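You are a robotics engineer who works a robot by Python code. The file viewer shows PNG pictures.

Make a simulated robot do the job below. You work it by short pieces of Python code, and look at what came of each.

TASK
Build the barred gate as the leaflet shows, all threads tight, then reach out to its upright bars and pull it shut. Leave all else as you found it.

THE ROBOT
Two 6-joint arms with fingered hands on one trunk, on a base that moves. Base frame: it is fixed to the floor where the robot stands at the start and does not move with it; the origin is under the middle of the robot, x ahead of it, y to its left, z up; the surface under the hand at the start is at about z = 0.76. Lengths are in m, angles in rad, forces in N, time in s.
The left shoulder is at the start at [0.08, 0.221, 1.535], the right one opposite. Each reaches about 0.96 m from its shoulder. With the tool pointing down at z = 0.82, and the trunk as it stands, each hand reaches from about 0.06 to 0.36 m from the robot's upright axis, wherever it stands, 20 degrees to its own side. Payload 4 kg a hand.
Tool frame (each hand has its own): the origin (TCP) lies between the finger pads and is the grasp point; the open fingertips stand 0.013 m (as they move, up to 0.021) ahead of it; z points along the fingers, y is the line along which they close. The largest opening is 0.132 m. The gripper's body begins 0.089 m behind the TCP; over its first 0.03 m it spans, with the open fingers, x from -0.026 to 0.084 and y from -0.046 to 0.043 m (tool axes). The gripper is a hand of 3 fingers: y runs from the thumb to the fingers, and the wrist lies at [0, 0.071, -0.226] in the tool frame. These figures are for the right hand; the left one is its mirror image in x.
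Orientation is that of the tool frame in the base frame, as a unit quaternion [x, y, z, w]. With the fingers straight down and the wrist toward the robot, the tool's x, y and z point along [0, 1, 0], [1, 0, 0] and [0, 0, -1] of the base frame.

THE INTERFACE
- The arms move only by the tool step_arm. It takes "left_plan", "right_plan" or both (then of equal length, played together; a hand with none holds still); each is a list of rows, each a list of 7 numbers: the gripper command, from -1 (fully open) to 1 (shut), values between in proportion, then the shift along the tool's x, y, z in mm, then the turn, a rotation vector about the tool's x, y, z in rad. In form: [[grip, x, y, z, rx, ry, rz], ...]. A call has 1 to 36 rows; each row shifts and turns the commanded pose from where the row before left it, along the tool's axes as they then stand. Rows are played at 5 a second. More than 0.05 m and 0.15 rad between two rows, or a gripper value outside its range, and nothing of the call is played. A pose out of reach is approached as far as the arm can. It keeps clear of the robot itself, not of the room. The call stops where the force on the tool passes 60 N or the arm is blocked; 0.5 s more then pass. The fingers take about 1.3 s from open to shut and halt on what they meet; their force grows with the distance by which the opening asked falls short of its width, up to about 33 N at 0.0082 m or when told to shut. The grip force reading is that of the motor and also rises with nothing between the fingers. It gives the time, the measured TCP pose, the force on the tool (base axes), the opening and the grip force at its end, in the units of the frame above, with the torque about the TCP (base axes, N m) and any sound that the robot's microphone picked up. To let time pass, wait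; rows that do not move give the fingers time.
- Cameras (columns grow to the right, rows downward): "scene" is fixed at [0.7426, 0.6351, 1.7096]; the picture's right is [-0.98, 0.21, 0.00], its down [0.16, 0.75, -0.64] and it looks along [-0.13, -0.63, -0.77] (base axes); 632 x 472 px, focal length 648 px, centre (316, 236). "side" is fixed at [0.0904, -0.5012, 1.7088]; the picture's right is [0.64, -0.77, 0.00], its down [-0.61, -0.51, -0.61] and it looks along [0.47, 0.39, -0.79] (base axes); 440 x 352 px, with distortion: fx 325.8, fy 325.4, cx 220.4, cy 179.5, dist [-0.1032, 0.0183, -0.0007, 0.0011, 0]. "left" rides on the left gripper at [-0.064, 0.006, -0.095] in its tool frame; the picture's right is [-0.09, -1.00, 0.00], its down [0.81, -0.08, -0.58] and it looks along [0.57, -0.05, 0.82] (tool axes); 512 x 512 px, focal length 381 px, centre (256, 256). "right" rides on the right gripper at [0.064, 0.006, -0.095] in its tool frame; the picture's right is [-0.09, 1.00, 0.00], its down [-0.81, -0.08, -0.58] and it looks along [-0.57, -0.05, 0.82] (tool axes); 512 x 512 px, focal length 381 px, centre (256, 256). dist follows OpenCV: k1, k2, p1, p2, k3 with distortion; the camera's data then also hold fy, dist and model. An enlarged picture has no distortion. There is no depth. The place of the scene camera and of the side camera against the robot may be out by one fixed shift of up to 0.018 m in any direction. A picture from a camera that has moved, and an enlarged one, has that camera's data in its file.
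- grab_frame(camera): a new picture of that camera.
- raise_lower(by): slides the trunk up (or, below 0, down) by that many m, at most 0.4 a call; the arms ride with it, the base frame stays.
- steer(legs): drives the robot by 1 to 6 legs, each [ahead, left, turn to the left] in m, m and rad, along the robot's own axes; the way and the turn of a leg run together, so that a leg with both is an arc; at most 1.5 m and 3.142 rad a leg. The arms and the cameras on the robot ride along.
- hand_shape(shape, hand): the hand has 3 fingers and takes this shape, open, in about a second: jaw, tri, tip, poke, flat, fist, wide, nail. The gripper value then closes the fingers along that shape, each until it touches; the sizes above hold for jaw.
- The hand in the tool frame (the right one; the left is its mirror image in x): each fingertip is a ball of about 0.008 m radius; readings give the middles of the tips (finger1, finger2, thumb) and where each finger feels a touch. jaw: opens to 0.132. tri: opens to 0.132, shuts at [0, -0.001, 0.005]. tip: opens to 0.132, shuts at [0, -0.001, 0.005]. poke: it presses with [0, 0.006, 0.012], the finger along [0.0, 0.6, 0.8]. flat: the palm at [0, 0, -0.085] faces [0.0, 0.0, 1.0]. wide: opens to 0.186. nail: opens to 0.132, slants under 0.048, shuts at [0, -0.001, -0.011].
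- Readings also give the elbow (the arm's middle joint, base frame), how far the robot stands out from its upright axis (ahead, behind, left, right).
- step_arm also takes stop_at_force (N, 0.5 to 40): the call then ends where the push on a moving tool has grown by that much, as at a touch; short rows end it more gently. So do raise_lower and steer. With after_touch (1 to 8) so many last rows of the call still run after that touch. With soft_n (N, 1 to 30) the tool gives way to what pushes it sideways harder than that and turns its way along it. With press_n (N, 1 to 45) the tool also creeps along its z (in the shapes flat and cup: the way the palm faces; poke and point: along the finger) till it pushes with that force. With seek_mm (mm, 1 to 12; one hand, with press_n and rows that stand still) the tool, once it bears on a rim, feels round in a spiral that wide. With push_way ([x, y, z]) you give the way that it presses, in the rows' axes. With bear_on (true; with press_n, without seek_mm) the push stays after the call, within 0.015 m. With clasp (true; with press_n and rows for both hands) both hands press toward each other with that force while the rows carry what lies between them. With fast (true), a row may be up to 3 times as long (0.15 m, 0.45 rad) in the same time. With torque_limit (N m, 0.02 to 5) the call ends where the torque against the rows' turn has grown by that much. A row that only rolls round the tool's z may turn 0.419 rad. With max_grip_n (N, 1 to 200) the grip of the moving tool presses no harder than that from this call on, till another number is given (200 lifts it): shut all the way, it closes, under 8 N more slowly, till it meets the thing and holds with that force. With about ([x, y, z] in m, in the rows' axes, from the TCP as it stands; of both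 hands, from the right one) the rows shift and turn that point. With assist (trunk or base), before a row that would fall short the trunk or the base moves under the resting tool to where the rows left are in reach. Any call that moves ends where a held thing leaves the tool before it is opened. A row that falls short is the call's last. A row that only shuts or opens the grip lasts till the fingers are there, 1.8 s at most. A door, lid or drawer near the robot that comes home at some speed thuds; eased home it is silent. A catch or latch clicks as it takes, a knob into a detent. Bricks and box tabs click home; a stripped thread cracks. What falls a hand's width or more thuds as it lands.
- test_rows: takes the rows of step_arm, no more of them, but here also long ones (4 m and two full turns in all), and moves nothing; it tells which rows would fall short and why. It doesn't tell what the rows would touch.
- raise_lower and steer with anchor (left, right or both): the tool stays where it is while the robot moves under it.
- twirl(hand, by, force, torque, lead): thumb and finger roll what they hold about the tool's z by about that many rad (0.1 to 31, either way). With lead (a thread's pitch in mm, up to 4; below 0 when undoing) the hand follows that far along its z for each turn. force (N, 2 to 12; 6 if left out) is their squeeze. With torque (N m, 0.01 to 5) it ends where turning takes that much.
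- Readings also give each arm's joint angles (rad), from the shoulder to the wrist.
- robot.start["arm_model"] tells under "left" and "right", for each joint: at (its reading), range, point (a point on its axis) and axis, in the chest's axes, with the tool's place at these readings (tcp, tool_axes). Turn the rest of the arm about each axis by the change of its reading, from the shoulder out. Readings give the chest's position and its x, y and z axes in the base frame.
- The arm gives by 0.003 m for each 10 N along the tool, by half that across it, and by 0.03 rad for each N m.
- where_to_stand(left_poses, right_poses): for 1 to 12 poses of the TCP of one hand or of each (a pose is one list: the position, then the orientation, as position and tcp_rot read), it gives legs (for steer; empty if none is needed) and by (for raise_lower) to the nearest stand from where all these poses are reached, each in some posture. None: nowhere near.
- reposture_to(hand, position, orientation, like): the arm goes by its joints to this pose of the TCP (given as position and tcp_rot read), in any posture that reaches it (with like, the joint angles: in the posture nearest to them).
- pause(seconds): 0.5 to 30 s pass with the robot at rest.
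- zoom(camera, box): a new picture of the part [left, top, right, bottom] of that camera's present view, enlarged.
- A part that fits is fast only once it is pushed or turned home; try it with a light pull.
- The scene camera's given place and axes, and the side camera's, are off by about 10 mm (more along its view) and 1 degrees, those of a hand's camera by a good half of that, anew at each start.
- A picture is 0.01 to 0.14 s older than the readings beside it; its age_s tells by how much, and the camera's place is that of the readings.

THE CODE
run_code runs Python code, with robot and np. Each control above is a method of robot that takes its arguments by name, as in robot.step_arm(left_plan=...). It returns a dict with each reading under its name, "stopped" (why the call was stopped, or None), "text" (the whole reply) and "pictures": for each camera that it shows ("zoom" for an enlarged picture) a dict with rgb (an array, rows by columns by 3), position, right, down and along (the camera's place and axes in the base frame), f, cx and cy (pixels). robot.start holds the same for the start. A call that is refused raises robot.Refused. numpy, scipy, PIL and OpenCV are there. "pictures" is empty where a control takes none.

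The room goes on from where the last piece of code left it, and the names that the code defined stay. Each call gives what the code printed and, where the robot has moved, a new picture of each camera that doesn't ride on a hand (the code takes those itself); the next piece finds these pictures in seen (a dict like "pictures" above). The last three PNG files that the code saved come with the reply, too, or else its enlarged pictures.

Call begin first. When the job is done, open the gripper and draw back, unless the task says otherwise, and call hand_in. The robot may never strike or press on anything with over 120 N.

Request:
begin()

```text
The code runs in /workdir/runs/start0.
t: 0.0
left_position: [0.4422, 0.5935, 0.9259]
left_tcp_rot: [0.708, 0.707, -0.002, 0.0]
left_force: [-0.1, -0.4, -0.4]
left_moment: [0.0, -0.01, 0.01]
left_finger_gap: 0.1319
left_grasp_force: 0.1
left_shape: jaw
left_fingertips: [[-0.0119, 0.0736, 0.0056], [0.0124, 0.0744, 0.0048], [0.0003, -0.0745, 0.0044]]
left_joint angles: [0.714, 0.572, 0.0, 0.859, -0.469, -1.953, -0.773]
left_elbow: [0.2601, 0.3742, 1.2409]
right_position: [0.602, -0.2953, 0.9274]
right_tcp_rot: [0.707, 0.707, -0.001, 0.0]
right_force: [-0.2, 0.1, 0.1]
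right_moment: [-0.02, -0.02, -0.03]
right_finger_gap: 0.1318
right_grasp_force: 0.0
right_shape: jaw
right_fingertips: [[0.0129, 0.0744, 0.0055], [-0.012, 0.0741, 0.0055], [0.0001, -0.0748, 0.0041]]
right_joint angles: [0.127, 0.703, 0.0, 0.627, -0.091, -2.021, -0.136]
right_elbow: [0.3514, -0.2553, 1.2721]
trunk travel left (down, up): [-0.787, 0.053]
robot x, y, heading: [-0.0026, -0.0003, 0.002]
stands out: [0.732, 0.29, 0.649, 0.339]
chest position: [0.0047, 0.0003, 1.5345]
chest axes: [[1.0, 0.0, -0.0031], [0.0, 1.0, -0.0008], [0.0031, 0.0008, 1.0]]
at 0 s; pictures: scene, side
```

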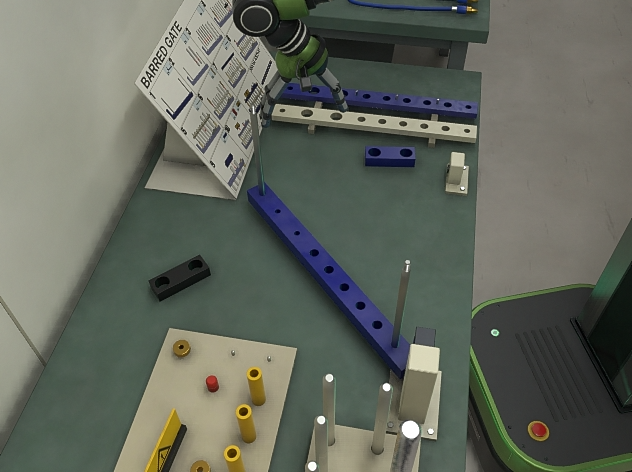

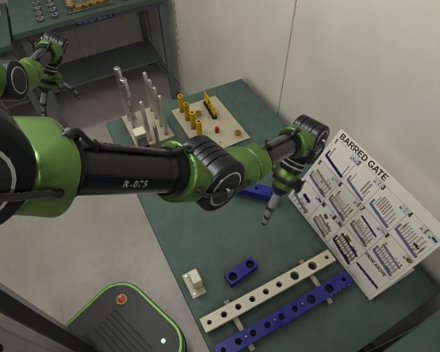

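```python
import numpy as np, cv2, json
from PIL import Image
print(robot.start.keys())
for k,v in robot.start.items():
    if k not in('pictures','text'): print(k,v)
for k,p in robot.start['pictures'].items():
    print(k,{a:b for a,b in p.items() if a!='rgb'})
def save(p,name):
    Image.fromarray(p['rgb']).save(name)
r=robot.grab_frame(camera='right'); save(r['pictures']['right'],'r.png')
print(r['text'])
r=robot.grab_frame(camera='left'); save(r['pictures']['left'],'l.png')
r=robot.zoom(camera='side',box=[280,120,440,310]); save(r['pictures']['zoom'],'z.png')
print(r['text'], r['pictures']['zoom']['rgb'].shape)
```

```text
dict_keys(['stopped', 'text', 't', 'left_position', 'left_tcp_rot', 'left_force', 'left_moment', 'left_finger_gap', 'left_grasp_force', 'left_shape', 'left_fingertips', 'left_joint angles', 'left_elbow', 'right_position', 'right_tcp_rot', 'right_force', 'right_moment', 'right_finger_gap', 'right_grasp_force', 'right_shape', 'right_fingertips', 'right_joint angles', 'right_elbow', 'trunk travel left (down, up)', 'robot x, y, heading', 'stands out', 'chest position', 'chest axes', 'pictures', 'arm_model'])
stopped None
t 0.0
left_position [0.4422, 0.5935, 0.9259]
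left_tcp_rot [0.708, 0.707, -0.002, 0.0]
left_force [-0.1, -0.4, -0.4]
left_moment [0.0, -0.01, 0.01]
left_finger_gap 0.1319
left_grasp_force 0.1
left_shape jaw
left_fingertips [[-0.0119, 0.0736, 0.0056], [0.0124, 0.0744, 0.0048], [0.0003, -0.0745, 0.0044]]
left_joint angles [0.714, 0.572, 0.0, 0.859, -0.469, -1.953, -0.773]
left_elbow [0.2601, 0.3742, 1.2409]
right_position [0.602, -0.2953, 0.9274]
right_tcp_rot [0.707, 0.707, -0.001, 0.0]
right_force [-0.2, 0.1, 0.1]
right_moment [-0.02, -0.02, -0.03]
right_finger_gap 0.1318
right_grasp_force 0.0
right_shape jaw
right_fingertips [[0.0129, 0.0744, 0.0055], [-0.012, 0.0741, 0.0055], [0.0001, -0.0748, 0.0041]]
right_joint angles [0.127, 0.703, 0.0, 0.627, -0.091, -2.021, -0.136]
right_elbow [0.3514, -0.2553, 1.2721]
trunk travel left (down, up) [-0.787, 0.053]
robot x, y, heading [-0.0026, -0.0003, 0.002]
stands out [0.732, 0.29, 0.649, 0.339]
chest position [0.0047, 0.0003, 1.5345]
chest axes [[1.0, 0.0, -0.0031], [0.0, 1.0, -0.0008], [0.0031, 0.0008, 1.0]]
arm_model {'left': {'at': [0.71367, 0.57194, 0.0, 0.85888, -0.4688, -1.95337, -0.77283], 'range': [[-1.8675, 1.8675], [-1.15192, 2.16421], [0.0, 0.0], [0.03491, 2.56563], [-2.86234, 2.86234], [-2.00713, 2.00713], [-3.00197, 3.00197]], 'point': [[0.0749, 0.2195, 0.1042], [0.0752, 0.2196, 0.0006], [0.1215, 0.2596, -0.0939], [0.2537, 0.3736, -0.2935], [0.3318, 0.4411, -0.3461], [0.506, 0.5919, -0.3778], [0.4613, 0.5919, -0.4317]], 'axis': [[-0.0031, -0.0008, 1.0], [0.6546, -0.756, 0.0014], [0.0, 0.0, 0.0], [0.6546, -0.756, 0.0014], [-0.749, -0.6483, 0.1366], [0.5377, -0.7153, -0.4463], [0.6387, 0.0, 0.7695]], 'slides': [False, False, False, False, False, False, False], 'tcp': [0.4365, 0.592, -0.6038], 'tool_axes': [[-0.0007, 1.0, 0.0006], [1.0, 0.0007, 0.0053], [0.0053,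 0.0006, -1.0]]}, 'right': {'at': [0.12671, 0.70337, 0.0, 0.6271, -0.09006, -2.02109, -0.13666], 'range': [[-1.8675, 1.8675], [-1.15192, 2.16421], [0.0, 0.0], [0.03491, 2.56563], [-2.86234, 2.86234], [-2.00713, 2.00713], [-3.00197, 3.00197]], 'point': [[0.0749, -0.2221, 0.1038], [0.0752, -0.222, 0.0002], [0.1477, -0.2312, -0.0854], [0.3453, -0.2561, -0.2604], [0.442, -0.2684, -0.3231], [0.6662, -0.2969, -0.3778], [0.6215, -0.2968, -0.4316]], 'axis': [[0.0031, 0.0008, -1.0], [-0.1264, -0.992, -0.0012], [0.0, 0.0, 0.0], [-0.1264, -0.992, -0.0012], [0.9642, -0.1225, -0.2352], [-0.1049, -0.9907, 0.0863], [-0.639, 0.0006, -0.7692]], 'slides': [False, False, False, False, False, False, False], 'tcp': [0.5966, -0.2967, -0.6037], 'tool_axes': [[0.0, 1.0, 0.0008], [1.0, 0.0, 0.005], [0.005, 0.0008, -1.0]]}}
scene {'position': array([0.7426, 0.6351, 1.7096]), 'right': array([-0.9783,  0.2072,  0.    ]), 'down': array([ 0.1591,  0.7513, -0.6405]), 'along': array([-0.1327, -0.6266, -0.768 ]), 'f': 648.4, 'cx': 316.0, 'cy': 236.0, 'age_s': 0.122}
right {'position': array([ 0.6092, -0.2319,  1.0224]), 'right': array([ 0.9958, -0.0919, -0.0012]), 'down': array([-0.0744, -0.8134,  0.577 ]), 'along': array([-0.054 , -0.5744, -0.8168]), 'f': 381.1, 'cx': 256.0, 'cy': 256.0, 'age_s': 0.103}
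left {'position': array([0.45  , 0.53  , 1.0216]), 'right': array([-9.956e-01, -9.390e-02,  9.000e-04]), 'down': array([-0.0763,  0.8152,  0.5741]), 'along': array([-0.0547,  0.5715, -0.8188]), 'f': 381.1, 'cx': 256.0, 'cy': 256.0, 'age_s': 0.114}
side {'position': array([ 0.0904, -0.5012,  1.7088]), 'right': array([ 0.64  , -0.7684,  0.    ]), 'down': array([-0.6094, -0.5076, -0.6091]), 'along': array([ 0.468 ,  0.3898, -0.7931]), 'f': 325.8, 'cx': 220.4, 'cy': 179.5, 'fy': 325.4, 'dist': array([-0.1032,  0.0183, -0.0007,  0.0011,  0.    ]), 'model': 'radial', 'age_s': 0.116}
taken
1.74 times; it has an f, cx and cy of its own (351, 440, 3)
at 0 s; pictures: r.png, l.png, z.png
```

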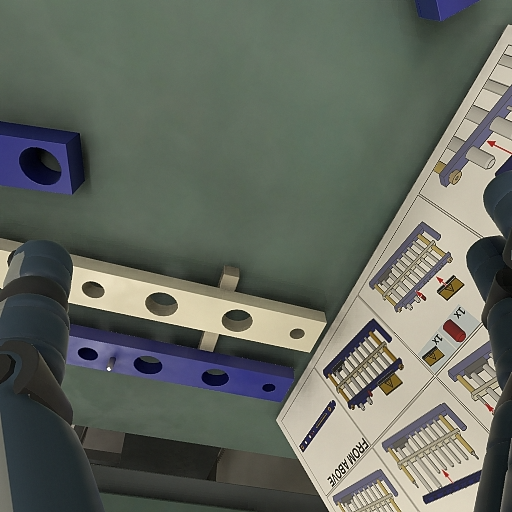

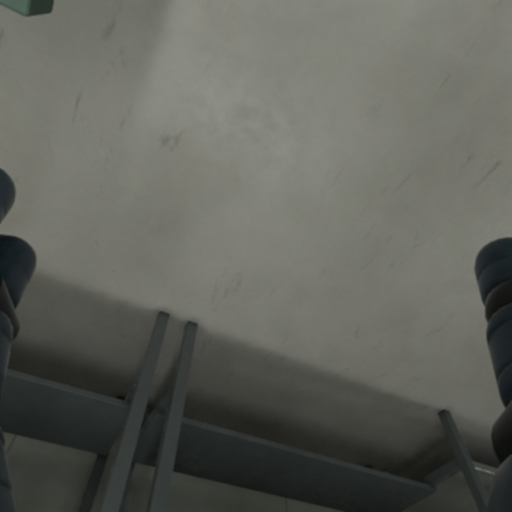

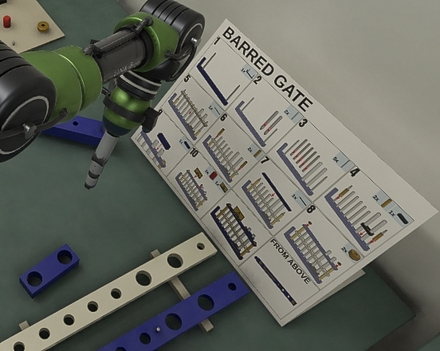

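```python
def zoomsave(cam,box,name,scale=2):
    r=robot.zoom(camera=cam,box=box); p=r['pictures']['zoom']
    im=Image.fromarray(p['rgb'])
    if scale!=1: im=im.resize((int(im.width*scale),int(im.height*scale)),Image.LANCZOS)
    im.save(name); return p
zoomsave('side',[295,130,375,200],'z1.png')
zoomsave('side',[350,165,440,240],'z2.png')
zoomsave('side',[285,185,370,260],'z3.png')
```

```text
at 0 s; pictures: z1.png, z2.png, z3.png
```

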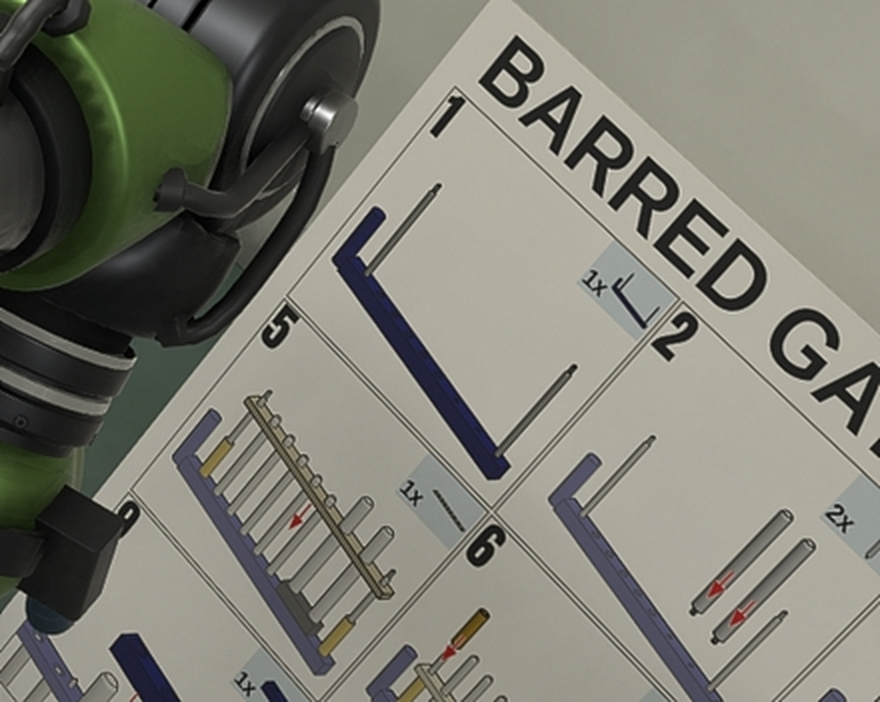

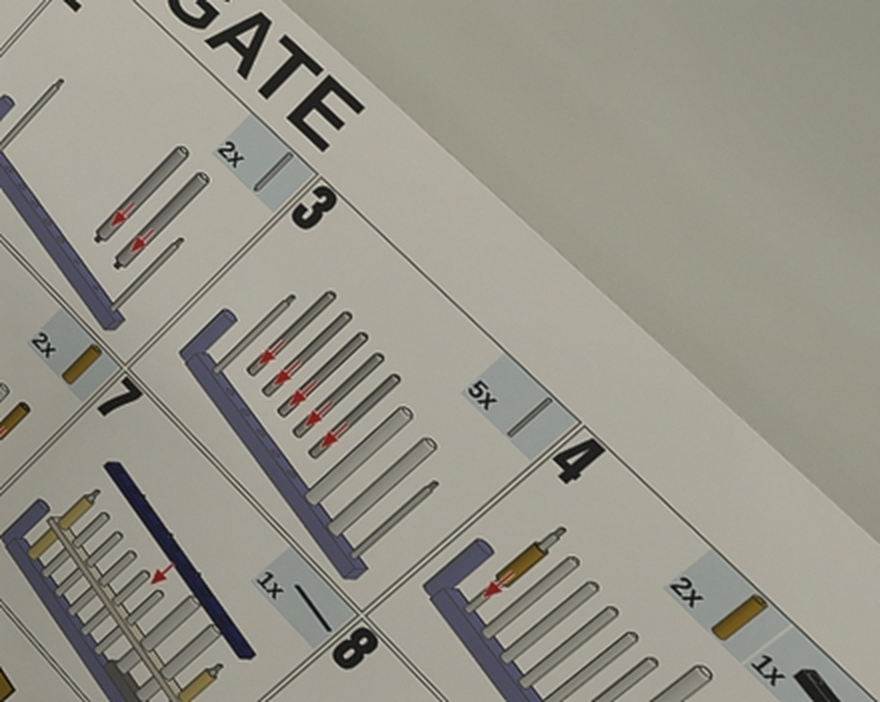

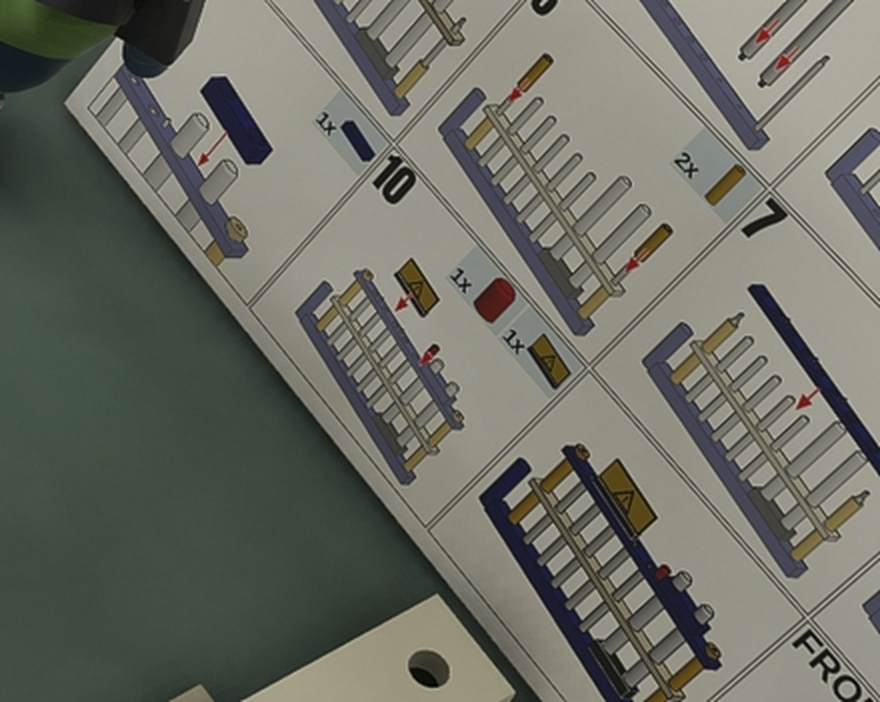

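```python
import time
from scipy.spatial.transform import Rotation as Rot
np.set_printoptions(precision=4,suppress=True)
S={}
def upd(r):
    for k,v in r.items():
        if k not in ('pictures','text'): S[k]=v
    return r
upd(robot.start)
def ray(p,u,v):
    x=(u-p['cx'])/p['f']; y=(v-p['cy'])/p.get('fy',p['f'])
    if 'dist' in p and p['dist'] is not None and np.any(p['dist']):
        K=np.array([[p['f'],0,p['cx']],[0,p.get('fy',p['f']),p['cy']],[0,0,1.]])
        x,y=cv2.undistortPoints(np.array([[[u,v]]],float),K,np.array(p['dist'],float))[0,0]
    d=np.array(p['along'])+x*np.array(p['right'])+y*np.array(p['down'])
    return np.array(p['position']),d/np.linalg.norm(d)
def onz(p,u,v,z):
    o,d=ray(p,u,v); return o+d*(z-o[2])/d[2]
def proj(p,P):
    q=np.array(P)-p['position']; z=q@p['along']
    x=q@p['right']/z; y=q@p['down']/z
    if 'dist' in p and p['dist'] is not None and np.any(p['dist']):
        k1,k2,p1,p2,k3=p['dist']; r2=x*x+y*y; s=1+k1*r2+k2*r2*r2+k3*r2**3
        x,y=x*s+2*p1*x*y+p2*(r2+2*x*x), y*s+p1*(r2+2*y*y)+2*p2*x*y
    return np.array([p['cx']+p['f']*x,p['cy']+p.get('fy',p['f'])*y])
def tri(obs):
    A=np.zeros((3,3));b=np.zeros(3);L=[]
    for p,u,v in obs:
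        o,d=ray(p,u,v);M=np.eye(3)-np.outer(d,d);A+=M;b+=M@o;L.append((M,o))
    X=np.linalg.solve(A,b)
    return X,[round(float(np.linalg.norm(M@(X-o))*1000),1) for M,o in L]
zoomsave('scene',[130,180,470,470],'z1.png',1.6)
zoomsave('scene',[250,60,490,220],'z2.png',1.6)
zoomsave('side',[100,55,260,175],'z3.png',2)
```

```text
at 0 s; pictures: z1.png, z2.png, z3.png
```

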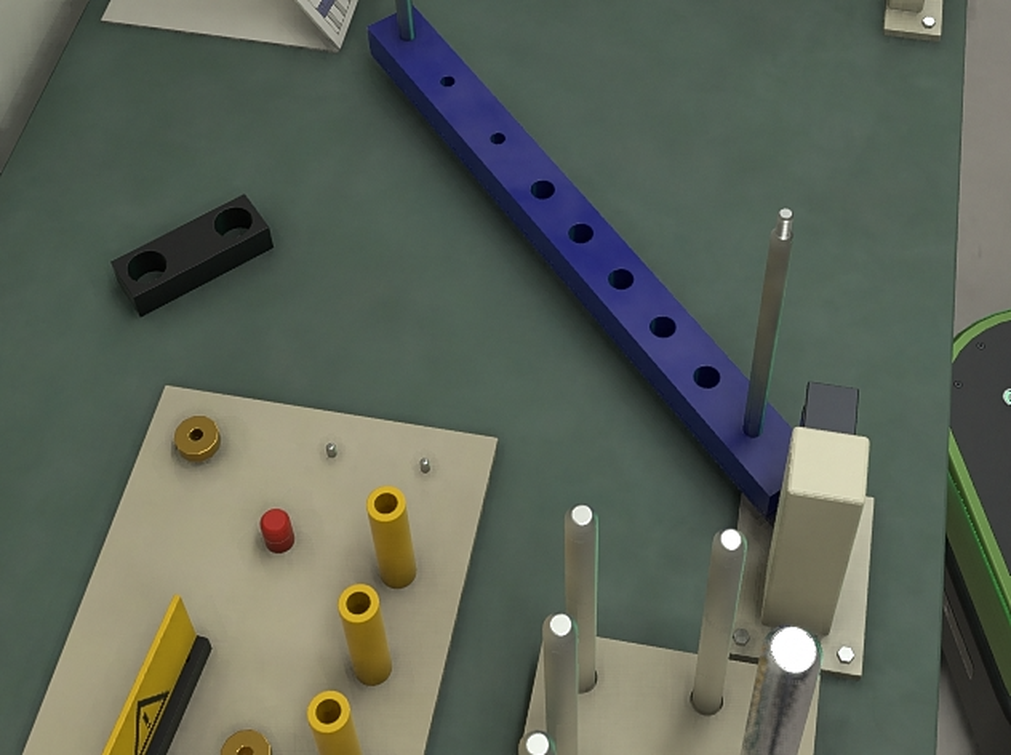

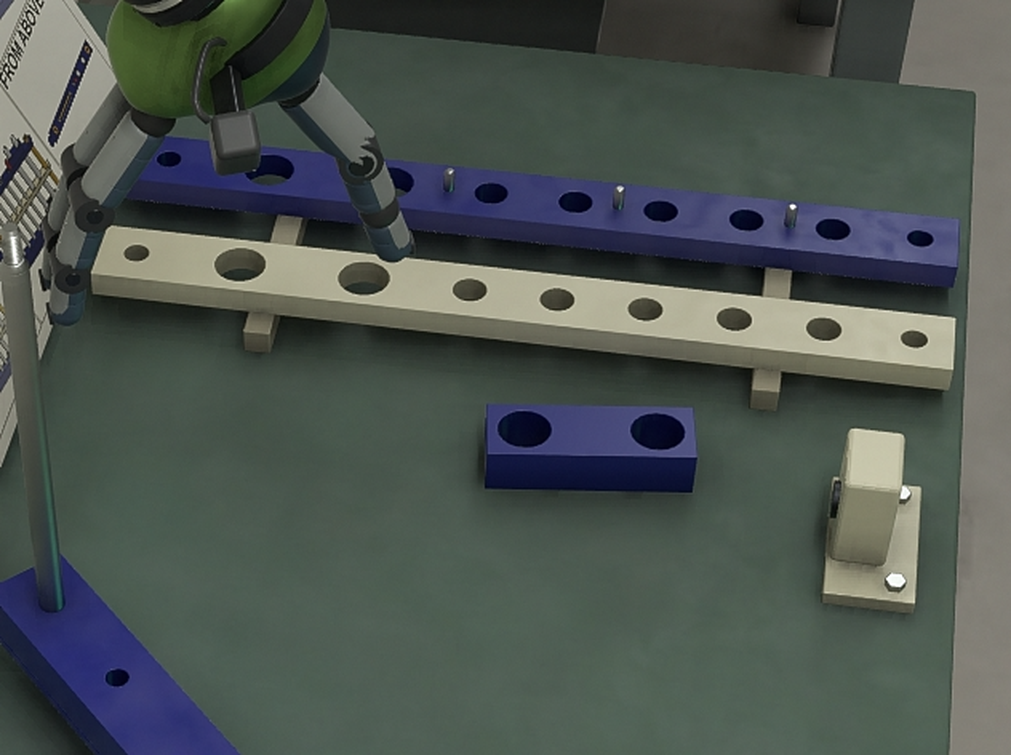

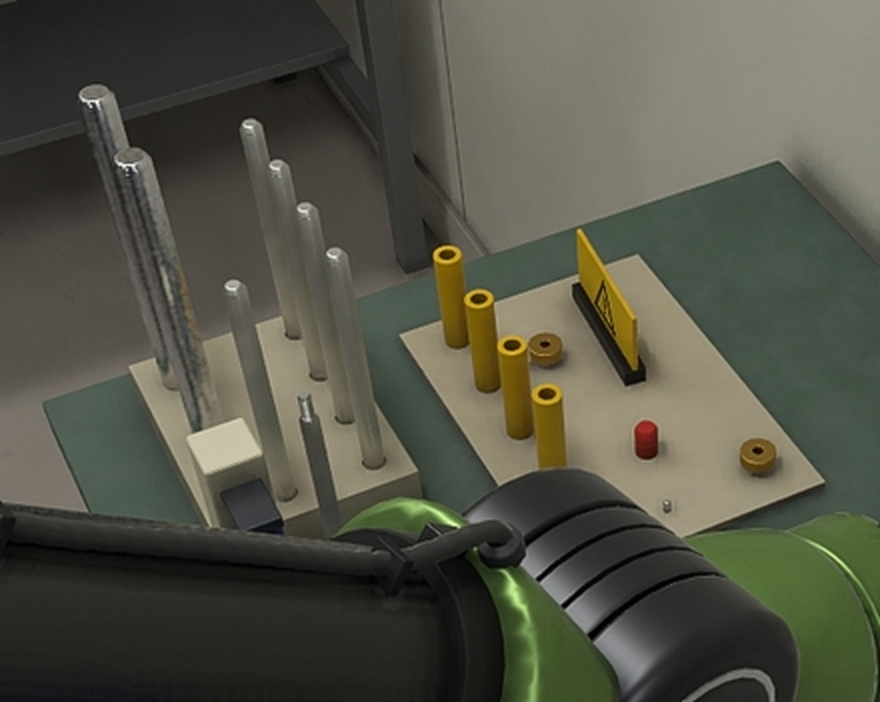

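```python
sc=robot.start['pictures']['scene']; sd=robot.start['pictures']['side']
pts={'tbl_near_R':(481,72,.76),'tbl_edge':(466,440,.76),'rodA_base':(263,192,.79),'rodB_base':(396,345,.79),'black':(180,275,.78),'blueblk':(390,153,.78),
'cream_L':(275,110,.79),'cream_R':(476,130,.79),'blue_R':(477,107,.79),'catch':(457,185,.76),'leaf1':(236,199,.76),'leafbase':(146,188,.76),'tray1':(170,328,.76),'tray2':(297,348,.76),
'nut1':(181,347,.775),'red':(212,381,.78),'sl1':(258,402,.765),'post':(415,418,.765)}
for k,(u,v,z) in pts.items(): print(k,onz(sc,u,v,z))
print('side')
for k,(u,v,z) in {'leafbr':(370,299,.76),'leaf_bl':(289,194,.76),'blueblk':(241,272,.78),'catch':(195,286,.76),'tblfarL':(240,79,.76),'tblnearL':(108,123,.76)}.items(): print(k,onz(sd,u,v,z))
print(tri([(sc,390,153),(sd,241,270)]))
print(tri([(sc,181,347),(sd,237,132.5)]))
print(tri([(sc,407,262),(sd,156,122.5)]))
```

```text
tbl_near_R [ 0.0815 -0.5619  0.76  ]
tbl_edge [0.44   0.2998 0.76  ]
rodA_base [ 0.662  -0.2464  0.79  ]
rodB_base [0.5046 0.1365 0.79  ]
black [ 0.8372 -0.0851  0.78  ]
blueblk [ 0.3839 -0.3123  0.78  ]
cream_L [ 0.5972 -0.4876  0.79  ]
cream_R [ 0.1879 -0.333   0.79  ]
blue_R [ 0.1579 -0.4052  0.79  ]
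catch [ 0.2689 -0.2126  0.76  ]
leaf1 [ 0.7152 -0.2672  0.76  ]
leafbase [ 0.8902 -0.3355  0.76  ]
tray1 [0.8644 0.0086 0.76  ]
tray2 [0.6599 0.0916 0.76  ]
nut1 [0.8472 0.0589 0.775 ]
red [0.8036 0.1334 0.78  ]
sl1 [0.7381 0.1762 0.765 ]
post [0.506  0.2523 0.765 ]
side
leafbr [ 0.5904 -0.6576  0.76  ]
leaf_bl [ 0.7566 -0.2646  0.76  ]
blueblk [ 0.4108 -0.3139  0.78  ]
catch [ 0.2958 -0.232   0.76  ]
tblfarL [1.1865 0.2876 0.76  ]
tblnearL [0.576 0.535 0.76 ]
(array([ 0.3992, -0.3069,  0.7941]), [12.9, 12.9])
(array([0.8537, 0.0577, 0.7833]), [8.8, 8.8])
(array([0.5259, 0.1368, 1.0235]), [13.5, 13.5])
at 0 s; pictures: none, as the robot has not moved
```

```python
G={'left':-1.0,'right':-1.0}
def pose(h):
    return np.array(S[h+'_position']),Rot.from_quat(S[h+'_tcp_rot'])
def mkrows(p0,R0,wps,g,step=0.04,astep=0.13):
    """wps: list of (pos,Rot). Straight lines + slerp."""
    rows=[];p=np.array(p0,float);R=R0
    for (p1,R1) in wps:
        p1=np.array(p1,float)
        if R1 is None: R1=R
        rv=(R.inv()*R1).as_rotvec(); d=p1-p
        n=max(1,int(np.ceil(max(np.linalg.norm(d)/step,np.linalg.norm(rv)/astep)-1e-9)))
        for i in range(n):
            s=R.inv().apply(d/n)*1000
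            rows.append([float(g)]+[float(x) for x in s]+[float(x) for x in rv/n])
            R=R*Rot.from_rotvec(rv/n)
        p=p1;R=R1
    return rows
def brief(r,h):
    p,R=pose(h)
    print(h,'t',S['t'],'p',p,'F',S[h+'_force'],'M',S[h+'_moment'],'gap',S[h+'_finger_gap'],'gf',S[h+'_grasp_force'],'| stopped:',r['stopped'])
def play(h,rows,quiet=False,**kw):
    r=None
    for i in range(0,len(rows),36):
        r=upd(robot.step_arm(**{h+'_plan':rows[i:i+36]},**kw))
        if r['stopped']: break
    G[h]=rows[-1][0]
    if not quiet: brief(r,h)
    return r
def test(h,wps):
    p,R=pose(h)
    if isinstance(wps,tuple): wps=[wps]
    rows=mkrows(p,R,wps,G[h],step=0.1,astep=0.4)
    r=robot.test_rows(**{h+'_plan':rows[:36]}); return r
def go(h,pos,R=None,g=None,step=0.04,astep=0.13,quiet=False,**kw):
    p,R0=pose(h)
    rows=mkrows(p,R0,[(pos,R)],G[h] if g is None else g,step,astep)
    r=play(h,rows,quiet=quiet,**kw)
    if not quiet:
        p,R1=pose(h); print('   err mm',(p-np.array(pos))*1000,'ang',round(((R if R is not None else R0).inv()*R1).magnitude(),4))
    return r
def Rdown(yaw):
    """fingers down; tool y (thumb->fingers) points along heading yaw"""
    y=np.array([np.cos(yaw),np.sin(yaw),0]);z=np.array([0,0,-1.]);x=np.cross(y,z)
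    return Rot.from_matrix(np.c_[x,y,z])
def frame(cam,name=None,scale=1):
    r=robot.grab_frame(camera=cam); p=r['pictures'][cam]
    if name:
        im=Image.fromarray(p['rgb'])
        if scale!=1: im=im.resize((int(im.width*scale),int(im.height*scale)),Image.LANCZOS)
        im.save(name)
    return p
print(Rdown(0).as_quat())
r=test('right',(np.array([0.35,-0.12,1.12]),Rdown(0))); print(r['text'])
r=test('right',(np.array([0.45,-0.3,1.12]),Rdown(0))); print(r['text'])
r=test('right',(np.array([0.25,-0.55,1.05]),Rdown(0))); print(r['text'])
```

```text
[0.7071 0.7071 0.     0.    ]
right hand would fall short: row 1, 2, 3, 4 (row 1: joint 5 at its end (1 is at the shoulder); short by 0.091 m and 0.0 rad; no clear posture reaches the last pose from here; it does with the base 0.424 m ahead and 0.424 to the left; with assist the robot looks for a place from which the rows are in reach)
right fingertips at the last pose, as now bent (base frame): [[0.422, -0.109, 1.116], [0.422, -0.133, 1.116], [0.273, -0.121, 1.117]]
right hand would fall short: row 1, 2, 3 (row 1: joint 5 at its end (1 is at the shoulder); short by 0.082 m and 0.0 rad; no clear posture reaches the last pose from here; it does with the base 0.424 m ahead and 0.424 to the left; with assist the robot looks for a place from which the rows are in reach)
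right fingertips at the last pose, as now bent (base frame): [[0.522, -0.289, 1.116], [0.522, -0.313, 1.116], [0.373, -0.301, 1.117]]
right hand would fall short: row 1, 2, 3, 4, 5 (row 1: joint 5 at its end (1 is at the shoulder); short by 0.09 m and 0.0 rad; no clear posture reaches the last pose from here; it does with the base 0.2 m ahead and 0.0 to the left; it does with the tool turned by [-0.367, -0.367, 0.0] rad about the base axes; with assist the robot looks for a place from which the rows are in reach)
right fingertips at the last pose, as now bent (base frame): [[0.323, -0.539, 1.045], [0.323, -0.563, 1.045], [0.174, -0.551, 1.046]]
at 0 s; pictures: scene, side
```

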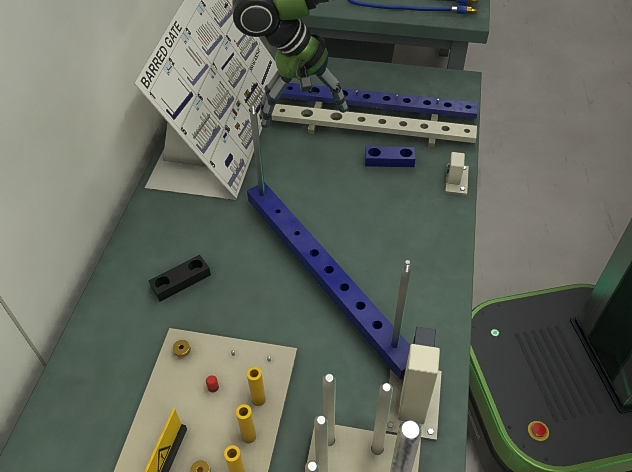

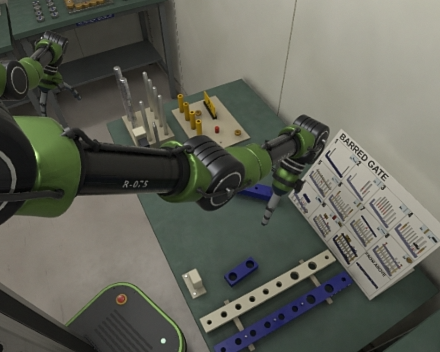

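```python
from scipy.optimize import least_squares
AM=robot.start['arm_model']
IDX=[0,1,3,4,5,6]
def rodr(a,t):
    K=np.array([[0,-a[2],a[1]],[a[2],0,-a[0]],[-a[1],a[0],0]]);return np.eye(3)+np.sin(t)*K+(1-np.cos(t))*K@K
MD={}
for h in AM:
    m=AM[h]
    MD[h]=dict(at=np.array(m['at'])[IDX],rng=np.array(m['range'])[IDX],pt=np.array(m['point'])[IDX],ax=np.array([np.array(a)/np.linalg.norm(a) for a in np.array(m['axis'])[IDX]]),tcp=np.array(m['tcp']),R=Rot.from_matrix(np.array(m['tool_axes']).T).as_matrix())
def fk_chest(h,q,pts=False):
    m=MD[h];R=np.eye(3);t=np.zeros(3);P=[];A=[]
    for i in range(6):
        P.append(R@m['pt'][i]+t);A.append(R@m['ax'][i])
        Ri=rodr(m['ax'][i],q[i]-m['at'][i]);ti=m['pt'][i]-Ri@m['pt'][i]
        t=R@ti+t;R=R@Ri
    if pts: return R@m['tcp']+t,R@m['R'],np.array(P),np.array(A)
    return R@m['tcp']+t,R@m['R']
def chest():
    return np.array(S['chest position']),np.array(S['chest axes']).T
def qnow(h): return np.array(S[h+'_joint angles'])[IDX]
def fk(h,q,ch=None):
    c,C=ch or chest();p,R,P,A=fk_chest(h,q,True);return c+C@p,C@R,c+P@C.T
def ik(h,pos,R,q0=None,ch=None,iters=60):
    c,C=ch or chest();pt=C.T@(np.array(pos)-c);Rt=C.T@R.as_matrix()
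    q=np.array(qnow(h) if q0 is None else q0,float);m=MD[h]
    for it in range(iters):
        p,Rm,P,A=fk_chest(h,q,True)
        E=Rt@Rm.T; w=cv2.Rodrigues(E)[0].ravel()
        e=np.r_[pt-p,0.3*w]
        if np.linalg.norm(e)<1e-4: break
        J=np.r_[np.cross(A,p-P).T,0.3*A.T]
        dq=J.T@np.linalg.solve(J@J.T+1e-4*np.eye(6),e)
        n=np.abs(dq).max()
        if n>0.4:dq*=0.4/n
        q=np.clip(q+dq,m['rng'][:,0],m['rng'][:,1])
    return q,float(np.linalg.norm(e))
def margin(h,q):
    r=MD[h]['rng'];return float(np.min(np.minimum(q-r[:,0],r[:,1]-q)))
def ikall(h,pos,R,ch=None,n=12):
    rs=np.random.RandomState(0);sol=[]
    for i in range(n):
        q0=qnow(h) if i==0 else rs.uniform(MD[h]['rng'][:,0],MD[h]['rng'][:,1])*0.8
        q,e=ik(h,pos,R,q0,ch)
        if e<1e-3 and not any(np.abs(q-s).max()<0.05 for s in sol): sol.append(q)
    return sol
for h in('left','right'):
    print(fk(h,qnow(h)))
for yaw in np.radians([0,45,90,135,180,-135,-90,-45]):
    for pos in ([0.45,-0.2,1.12],[0.66,-0.2,1.12],[0.66,-0.2,0.8]):
        print(round(np.degrees(yaw)),pos,[ (np.round(q,2).tolist()) for q in ikall('right',pos,Rdown(yaw))])
```

```text
(array([0.4393, 0.5921, 0.9289]), array([[-0.0007,  1.    ,  0.0025],
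       [ 1.    ,  0.0007,  0.0002],
       [ 0.0002,  0.0025, -1.    ]]), array([[0.0799, 0.2199, 1.6383],
       [0.0799, 0.2199, 1.5347],
       [0.2575, 0.3737, 1.2399],
       [0.3354, 0.4412, 1.1871],
       [0.5094, 0.5921, 1.1547],
       [0.4646, 0.592 , 1.101 ]]))
(array([ 0.5991, -0.2973,  0.929 ]), array([[ 0.0006,  1.    ,  0.0014],
       [ 1.    , -0.0006, -0.0013],
       [-0.0013,  0.0014, -1.    ]]), array([[ 0.0799, -0.2217,  1.6382],
       [ 0.0799, -0.2217,  1.5346],
       [ 0.3491, -0.2561,  1.2731],
       [ 0.4456, -0.2684,  1.2101],
       [ 0.6696, -0.2971,  1.1546],
       [ 0.6247, -0.297 ,  1.101 ]]))
0 [0.45, -0.2, 1.12] []
0 [0.66, -0.2, 1.12] []
0 [0.66, -0.2, 0.8] []
45 [0.45, -0.2, 1.12] []
45 [0.66, -0.2, 1.12] []
45 [0.66, -0.2, 0.8] []
90 [0.45, -0.2, 1.12] []
90 [0.66, -0.2, 1.12] [[-0.16, 0.64, 1.3, -0.75, -1.95, -1.7], [-0.16, 0.64, 1.3, 2.39, 1.95, 1.44]]
90 [0.66, -0.2, 0.8] []
135 [0.45, -0.2, 1.12] [[-0.22, 0.0, 2.25, -0.59, -1.79, -2.4], [-0.22, 0.0, 2.25, 2.55, 1.79, 0.74]]
135 [0.66, -0.2, 1.12] [[-0.13, 0.5, 1.54, -0.54, -1.57, -2.35], [-0.13, 0.5, 1.54, 2.6, 1.57, 0.79]]
135 [0.66, -0.2, 0.8] []
180 [0.45, -0.2, 1.12] []
180 [0.66, -0.2, 1.12] []
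180 [0.66, -0.2, 0.8] [[-0.04, 0.65, 0.29, -0.11, -0.24, -3.0]]
-135 [0.45, -0.2, 1.12] [[0.09, -0.02, 2.27, 0.52, -1.73, 2.49], [0.09, -0.02, 2.27, -2.62, 1.73, -0.65]]
-135 [0.66, -0.2, 1.12] [[0.05, 0.49, 1.56, 0.5, -1.54, 2.42], [0.05, 0.49, 1.56, -2.64, 1.54, -0.72]]
-135 [0.66, -0.2, 0.8] []
-90 [0.45, -0.2, 1.12] []
-90 [0.66, -0.2, 1.12] [[0.08, 0.63, 1.33, 0.75, -1.91, 1.76], [0.08, 0.63, 1.33, -2.39, 1.91, -1.38]]
-90 [0.66, -0.2, 0.8] []
-45 [0.45, -0.2, 1.12] []
-45 [0.66, -0.2, 1.12] []
-45 [0.66, -0.2, 0.8] []
at 0 s; pictures: none, as the robot has not moved
```

```python
def Rzx(z,x):
    z=np.array(z,float);z/=np.linalg.norm(z);x=np.array(x,float);x=x-z*(x@z);x/=np.linalg.norm(x)
    return Rot.from_matrix(np.c_[x,np.cross(z,x),z])
def Rside(h,head,pitch=0.0):
    """fingers along heading, pitched down by pitch; camera on top"""
    z=np.array([np.cos(head)*np.cos(pitch),np.sin(head)*np.cos(pitch),-np.sin(pitch)])
    up=np.array([np.cos(head)*np.sin(pitch),np.sin(head)*np.sin(pitch),np.cos(pitch)])
    return Rzx(z,up if h=='right' else -up)
def spheres(h,q,ch=None,gap=0.132):
    p,R,P=fk(h,q,ch);s=1 if h=='right' else -1;L=[]
    def seg(a,b,r,n,nm):
        for t in np.linspace(0,1,n):L.append((a+(b-a)*t,r,nm))
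    seg(P[1],P[2],0.075,6,'upper');seg(P[2],P[3],0.07,3,'elbow');seg(P[3],P[4],0.058,5,'fore');seg(P[4],P[5],0.055,3,'wrist')
    T=lambda v:p+R@np.array(v)
    seg(P[5],T([0,0,-0.125]),0.046,3,'hand')
    L.append((T([s*0.066,0.006,-0.105]),0.022,'cam'))
    y=gap/2+0.008
    for x in(-0.013,0.013): seg(T([x,0.03,-0.09]),T([x,max(y+0.004,0.03),-0.035]),0.013,4,'f');seg(T([x,max(y+0.004,0.03),-0.035]),T([x,y,0.004]),0.009,4,'f')
    seg(T([0,-0.03,-0.09]),T([0,-max(y+0.004,0.03),-0.035]),0.013,4,'th');seg(T([0,-max(y+0.004,0.03),-0.035]),T([0,-y,0.004]),0.009,4,'th')
    return L
OB={}  # name: (a,b,r) capsules
OB['rodA']=(np.array([0.685,-0.235,0.76]),np.array([0.685,-0.235,1.03]),0.015)
OB['rodB']=(np.array([0.525,0.137,0.76]),np.array([0.525,0.137,1.03]),0.015)
def segd(c,a,b):
    t=np.clip((c-a)@(b-a)/max((b-a)@(b-a),1e-12),0,1);return np.linalg.norm(c-a-t*(b-a))
TZ=0.76
def clear(h,q,ch=None,gap=0.132,skip=()):
    best=(9,None)
    L=spheres(h,q,ch,gap);C=np.array([l[0] for l in L]);r=np.array([l[1] for l in L])
    d=C[:,2]-r-TZ;i=d.argmin()
    if 'table' not in skip: best=(d[i],L[i][2]+'-table')
    for k,(a,b,rr) in OB.items():
        if k in skip: continue
        t=np.clip((C-a)@(b-a)/max((b-a)@(b-a),1e-12),0,1);d=np.linalg.norm(C-a-t[:,None]*(b-a),axis=1)-r-rr;i=d.argmin()
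        if d[i]<best[0]:best=(d[i],L[i][2]+'-'+k)
    return round(float(best[0]),3),best[1]
def chk(h,wps,q0=None,start=None,ch=None,gap=None,skip=(),verbose=True):
    q=qnow(h) if q0 is None else q0
    p,R=pose(h) if start is None else start
    gap=S[h+'_finger_gap'] if gap is None else gap
    out=[]
    for p1,R1 in wps:
        p1=np.array(p1,float);R1=R if R1 is None else R1
        rv=(R.inv()*R1).as_rotvec();n=max(1,int(np.ceil(max(np.linalg.norm(p1-p)/0.02,np.linalg.norm(rv)/0.08))))
        me=0;mm=9;mc=(9,None);mj=0;ms=9
        for i in range(1,n+1):
            q2,e=ik(h,p+(p1-p)*i/n,R*Rot.from_rotvec(rv*i/n),q,ch);mj=max(mj,np.abs(q2-q).max());q=q2
            me=max(me,e);mm=min(mm,margin(h,q));c=clear(h,q,ch,gap,skip);ms=min(ms,abs(q[4]))
            if c[0]<mc[0]:mc=c
        out.append((me,mm,mc,mj,q))
        if verbose: print('  err %.4f margin %.2f jump %.2f minq5 %.2f'%(me,mm,mj,ms),'clear',mc,'q',np.round(q,2))
        p,R=p1,R1
    return out
def path(h,wps,g=None,step=0.04,astep=0.13,quiet=False,**kw):
    p,R0=pose(h)
    rows=mkrows(p,R0,wps,G[h] if g is None else g,step,astep)
    r=play(h,rows,quiet=quiet,**kw)
    if not quiet:
        p,R1=pose(h); Rl=[w[1] for w in wps if w[1] is not None]
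        print('   err mm',(p-np.array(wps[-1][0]))*1000,'ang',round(((Rl[-1] if Rl else R0).inv()*R1).magnitude(),4))
    return r
HD=np.radians(-24)
R1=Rot.from_rotvec([0,-0.45,0])*Rdown(0)
wps=[([0.50,-0.31,0.95],R1),([0.45,-0.35,1.10],Rside('right',HD,0.0))]
chk('right',wps);
print(test('right',wps)['text'])
```

```text
err 0.0398 margin 0.00 jump 0.29 minq5 1.99 clear (0.024, 'f-rodA') q [ 0.22  0.04  1.71 -0.06 -1.99 -0.24]
  err 0.0000 margin 0.04 jump 0.10 minq5 0.93 clear (0.114, 'f-rodA') q [ 0.64 -0.55  1.95  1.7  -0.93 -0.21]
right hand would fall short: row 1, 2, 3, 4, 5, 6, 7, 8 (row 1: joint 5 at its end (1 is at the shoulder); short by 0.053 m and 0.209 rad; the last pose is in reach with the trunk moved by -0.7 m; with assist the robot looks for a place from which the rows are in reach)
right fingertips at the last pose, as now bent (base frame): [[0.423, -0.421, 1.112], [0.423, -0.421, 1.088], [0.483, -0.284, 1.101]]
at 0 s; pictures: scene, side
```

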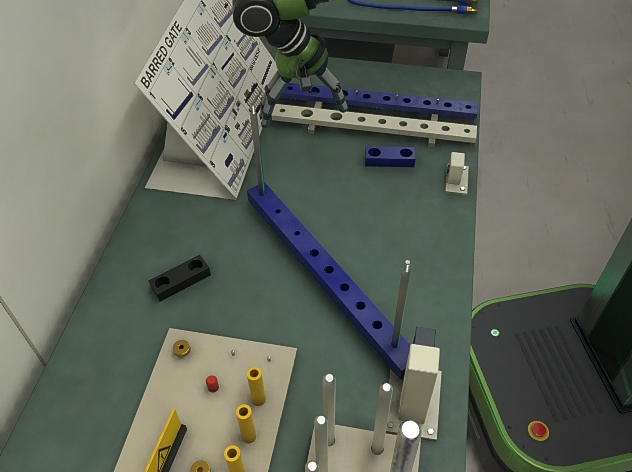

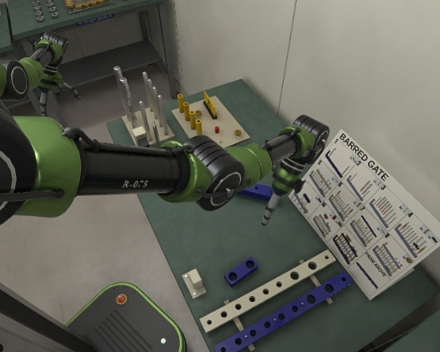

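```python
R1=Rot.from_rotvec([0,-0.35,0])*Rdown(0)
R2=Rot.from_rotvec([0,-0.9,0])*Rdown(0)
wps=[([0.60,-0.31,0.97],R1),([0.58,-0.36,1.10],R2),([0.56,-0.40,1.15],Rside('right',HD-0.1,0.3))]
chk('right',wps);
print(test('right',wps)['text'])
```

```text
err 0.0258 margin 0.00 jump 0.19 minq5 2.01 clear (0.023, 'f-rodA') q [ 0.17  0.38  1.33 -0.07 -2.01 -0.19]
  err 0.0128 margin 0.00 jump 0.11 minq5 1.88 clear (0.046, 'f-rodA') q [ 0.36  0.1   1.97  0.07 -1.88 -0.33]
  err 0.0000 margin 0.14 jump 0.07 minq5 0.84 clear (0.13, 'th-rodA') q [ 0.48 -0.23  2.08  0.97 -0.84  0.82]
right hand would fall short: row 1, 2, 3, 4, 5, 6, 7, 8 (row 1: joint 5 at its end (1 is at the shoulder); short by 0.045 m and 0.332 rad; another posture of the arm reaches the last pose; with assist the robot looks for a place from which the rows are in reach)
right fingertips at the last pose, as now bent (base frame): [[0.529, -0.469, 1.161], [0.523, -0.466, 1.138], [0.599, -0.338, 1.15]]
at 0 s; pictures: scene, side
```

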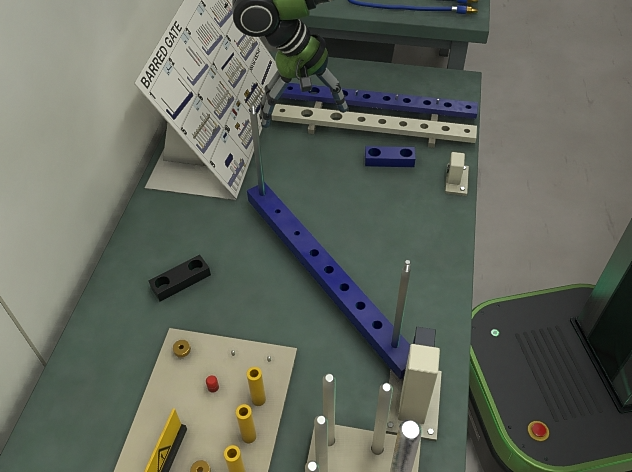

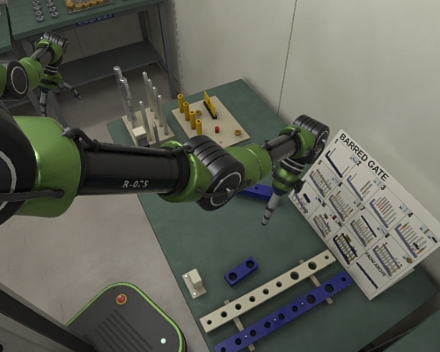

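```python
def jwps(h,qs,q0=None,ch=None,dq=0.09):
    q=qnow(h) if q0 is None else q0;W=[];Q=[]
    for q1 in qs:
        q1=np.array(q1,float)
        n=max(1,int(np.ceil(np.abs(q1-q).max()/dq)))
        while True:
            F=[fk(h,q+(q1-q)*i/n,ch) for i in range(n+1)]
            dm=max(np.linalg.norm(F[i+1][0]-F[i][0]) for i in range(n));am=max(np.linalg.norm(cv2.Rodrigues(F[i][1].T@F[i+1][1])[0]) for i in range(n))
            if dm<0.04 and am<0.128:break
            n+=1+n//8
        for i in range(1,n+1):W.append((F[i][0],Rot.from_matrix(F[i][1])));Q.append(q+(q1-q)*i/n)
        q=q1
    return W,Q
def jchk(h,qs,q0=None,ch=None,gap=None,skip=(),tst=True):
    W,Q=jwps(h,qs,q0,ch);gap=S[h+'_finger_gap'] if gap is None else gap
    c=min([clear(h,q,ch,gap,skip)+(i,) for i,q in enumerate(Q)])
    print('rows',len(W),'clear',c,'min|q5|',round(min(abs(q[4]) for q in Q),2),'end',W[-1][0])
    if tst:
        p,R=pose(h);k=max(1,int(np.ceil(len(W)/30)));W2=W[k-1::k]+([W[-1]] if len(W)%k else [])
        rows=mkrows(p,R,W2,G[h],step=1,astep=2)
        print(robot.test_rows(**{h+'_plan':rows})['text'].split('\n')[0])
    return W,Q
q0=qnow('right')
qa=q0+np.array([0.12,-0.25,0.25,0,0.25,0])
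qb,e=ik('right',[0.56,-0.40,1.15],Rside('right',HD-0.1,0.3),[0.48,-0.23,2.08,0.97,-0.84,0.82]);print(qb,e)
W,Q=jchk('right',[qa,qb])
for w in W[::2]:print(w[0],w[1].as_matrix()[:,2])
```

```text
[ 0.4757 -0.2325  2.0765  0.9656 -0.837   0.8179] 1.6393269137791684e-05
rows 22 clear (0.046, 'f-rodA', 0) min|q5| 0.84 end [ 0.56 -0.4   1.15]
every row is in reach
[ 0.5921 -0.3174  0.9023] [ 0.0834 -0.013  -0.9964]
[ 0.5717 -0.3548  0.8597] [ 0.2421 -0.0538 -0.9688]
[ 0.5912 -0.3557  0.8649] [ 0.3939 -0.0684 -0.9166]
[ 0.6073 -0.3583  0.8786] [ 0.5259 -0.0978 -0.8449]
[ 0.619  -0.3624  0.9   ] [ 0.6341 -0.1399 -0.7605]
[ 0.6254 -0.3679  0.9281] [ 0.7169 -0.1915 -0.6704]
[ 0.626  -0.3743  0.9616] [ 0.7749 -0.2488 -0.5811]
[ 0.6207 -0.3811  0.9993] [ 0.8107 -0.3078 -0.4981]
[ 0.6095 -0.3878  1.0402] [ 0.8286 -0.3643 -0.4252]
[ 0.5931 -0.3937  1.0831] [ 0.8337 -0.4149 -0.3644]
[ 0.572  -0.3983  1.1275] [ 0.8317 -0.4567 -0.3157]
at 0 s; pictures: scene, side
```

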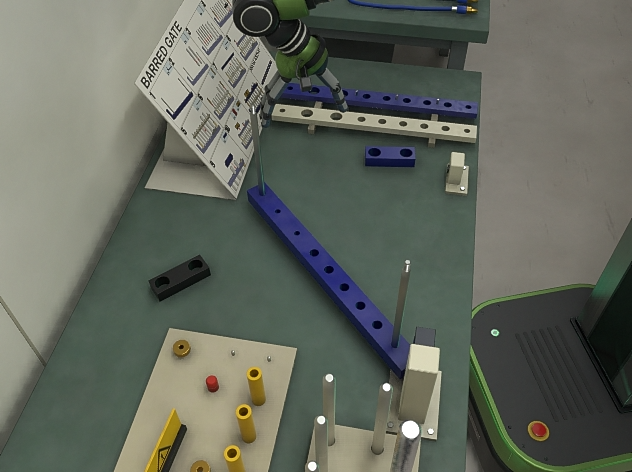

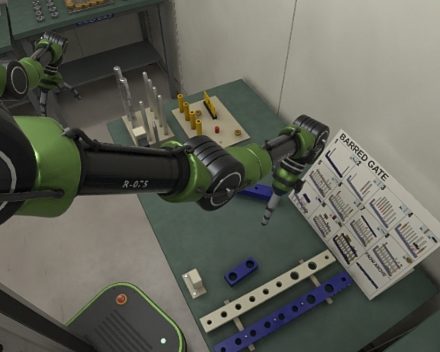

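```python
TL,e=tri([(sc,135,82),(sd,341,130)]);print(TL,e)
BL,e=tri([(sc,236,199),(sd,289,194)]);print(BL,e)
BR=onz(sd,370,299,BL[2]);print(BR)
for i,t in enumerate(np.linspace(0,1,8)):
    OB['leaf%d'%i]=(BL+(TL-BL)*t,BR+(TL-BL)*t,0.02)
qa=q0+np.array([0.08,-0.55,0.72,0,0.10,0])
qb,e=ik('right',[0.54,-0.40,1.15],Rside('right',HD-0.1,0.3),[0.48,-0.23,2.08,0.97,-0.84,0.82]);print(qb,e)
W,Q=jchk('right',[qa,qb])
for w in W[::2]:print(w[0],w[1].as_matrix()[:,2])
```

```text
[ 0.8608 -0.3256  1.0299] [6.5, 6.5]
[ 0.7274 -0.2635  0.7781] [15.4, 15.4]
[ 0.5809 -0.6546  0.7781]
[ 0.5093 -0.2811  2.1167  0.9965 -0.8592  0.7847] 4.833796791563662e-06
rows 28 clear (0.029, 'f-rodA', 0) min|q5| 0.86 end [ 0.54 -0.4   1.15]
every row is in reach
[ 0.5899 -0.3013  0.9156] [ 0.0348 -0.0056 -0.9994]
[ 0.5677 -0.3083  0.8939] [ 0.1012 -0.0162 -0.9947]
[ 0.5412 -0.3136  0.8792] [ 0.1667 -0.0294 -0.9856]
[ 0.5111 -0.3172  0.8722] [ 0.2309 -0.0449 -0.9719]
[ 0.5051 -0.3182  0.8753] [ 0.3345 -0.0509 -0.941 ]
[ 0.5245 -0.3193  0.8876] [ 0.4683 -0.0571 -0.8817]
[ 0.5417 -0.3224  0.9062] [ 0.5846 -0.0786 -0.8075]
[ 0.5558 -0.3277  0.9302] [ 0.6803 -0.1141 -0.724 ]
[ 0.566  -0.3352  0.9587] [ 0.7536 -0.1615 -0.6372]
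[ 0.5717 -0.3447  0.9907] [ 0.8046 -0.2173 -0.5527]
[ 0.5726 -0.3558  1.025 ] [ 0.8349 -0.2779 -0.4751]
[ 0.5688 -0.3681  1.0606] [ 0.8476 -0.3394 -0.4079]
[ 0.5603 -0.381   1.0967] [ 0.8467 -0.3979 -0.3533]
[ 0.5477 -0.3938  1.1324] [ 0.8366 -0.4505 -0.3117]
at 0 s; pictures: scene, side
```

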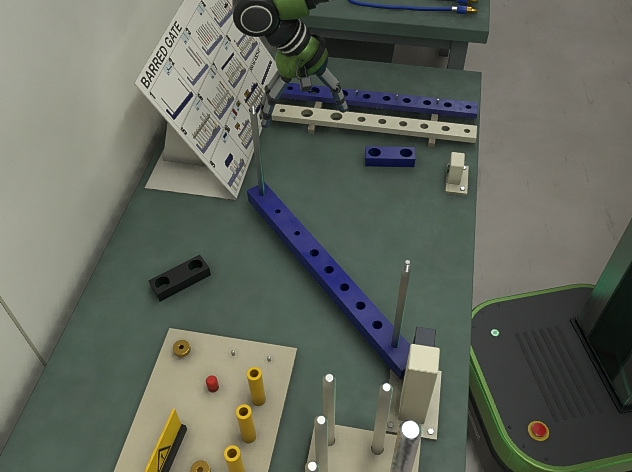

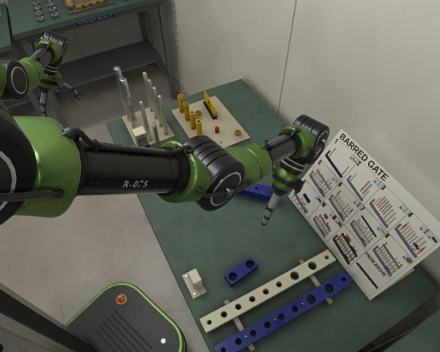

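```python
def jgo(h,W,g=None,**kw):
    return path(h,W,g,step=0.049,astep=0.149,**kw)
r=jgo('right',W);print(r['text'])
pL=frame('right','r.png',1.5)
```

```text
right t 6.8 p [ 0.539  -0.4018  1.1512] F [-0.6, 1.0, -0.3] M [0.03, -0.03, 0.01] gap 0.1318 gf 0.0 | stopped: None
   err mm [-1.0045 -1.8036  1.2017] ang 0.0054
t: 6.8
left_position: [0.442, 0.5936, 0.9258]
left_tcp_rot: [0.708, 0.707, -0.002, 0.0]
left_force: [-0.6, 0.5, -0.2]
left_moment: [-0.01, -0.01, 0.02]
left_finger_gap: 0.1319
left_grasp_force: 0.0
left_shape: jaw
left_fingertips: [[-0.0119, 0.0736, 0.0056], [0.0124, 0.0744, 0.0048], [0.0003, -0.0745, 0.0044]]
left_joint angles: [0.712, 0.579, 0.0, 0.845, -0.468, -1.95, -0.77]
left_elbow: [0.2618, 0.3768, 1.2428]
right_position: [0.539, -0.4018, 1.1512]
right_tcp_rot: [0.779, -0.204, 0.574, 0.152]
right_force: [-0.6, 1.0, -0.3]
right_moment: [0.03, -0.03, 0.01]
right_finger_gap: 0.1318
right_grasp_force: 0.0
right_shape: jaw
right_fingertips: [[0.0129, 0.0744, 0.0055], [-0.012, 0.0741, 0.0055], [0.0001, -0.0748, 0.0041]]
right_joint angles: [0.531, -0.283, 0.0, 2.122, 1.012, -0.881, 0.77]
right_elbow: [0.0238, -0.189, 1.1627]
right joints allow a turn about the tool's z of: [0.873, -4.887]
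trunk travel left (down, up): [-0.787, 0.053]
robot x, y, heading: [-0.0026, -0.0003, 0.002]
stands out: [0.592, 0.29, 0.649, 0.483]
chest position: [0.0027, 0.002, 1.5349]
chest axes: [[1.0, 0.0, -0.0018], [0.0, 1.0, -0.0009], [0.0018, 0.0009, 1.0]]
at 7 s; pictures: scene, side, r.png
```

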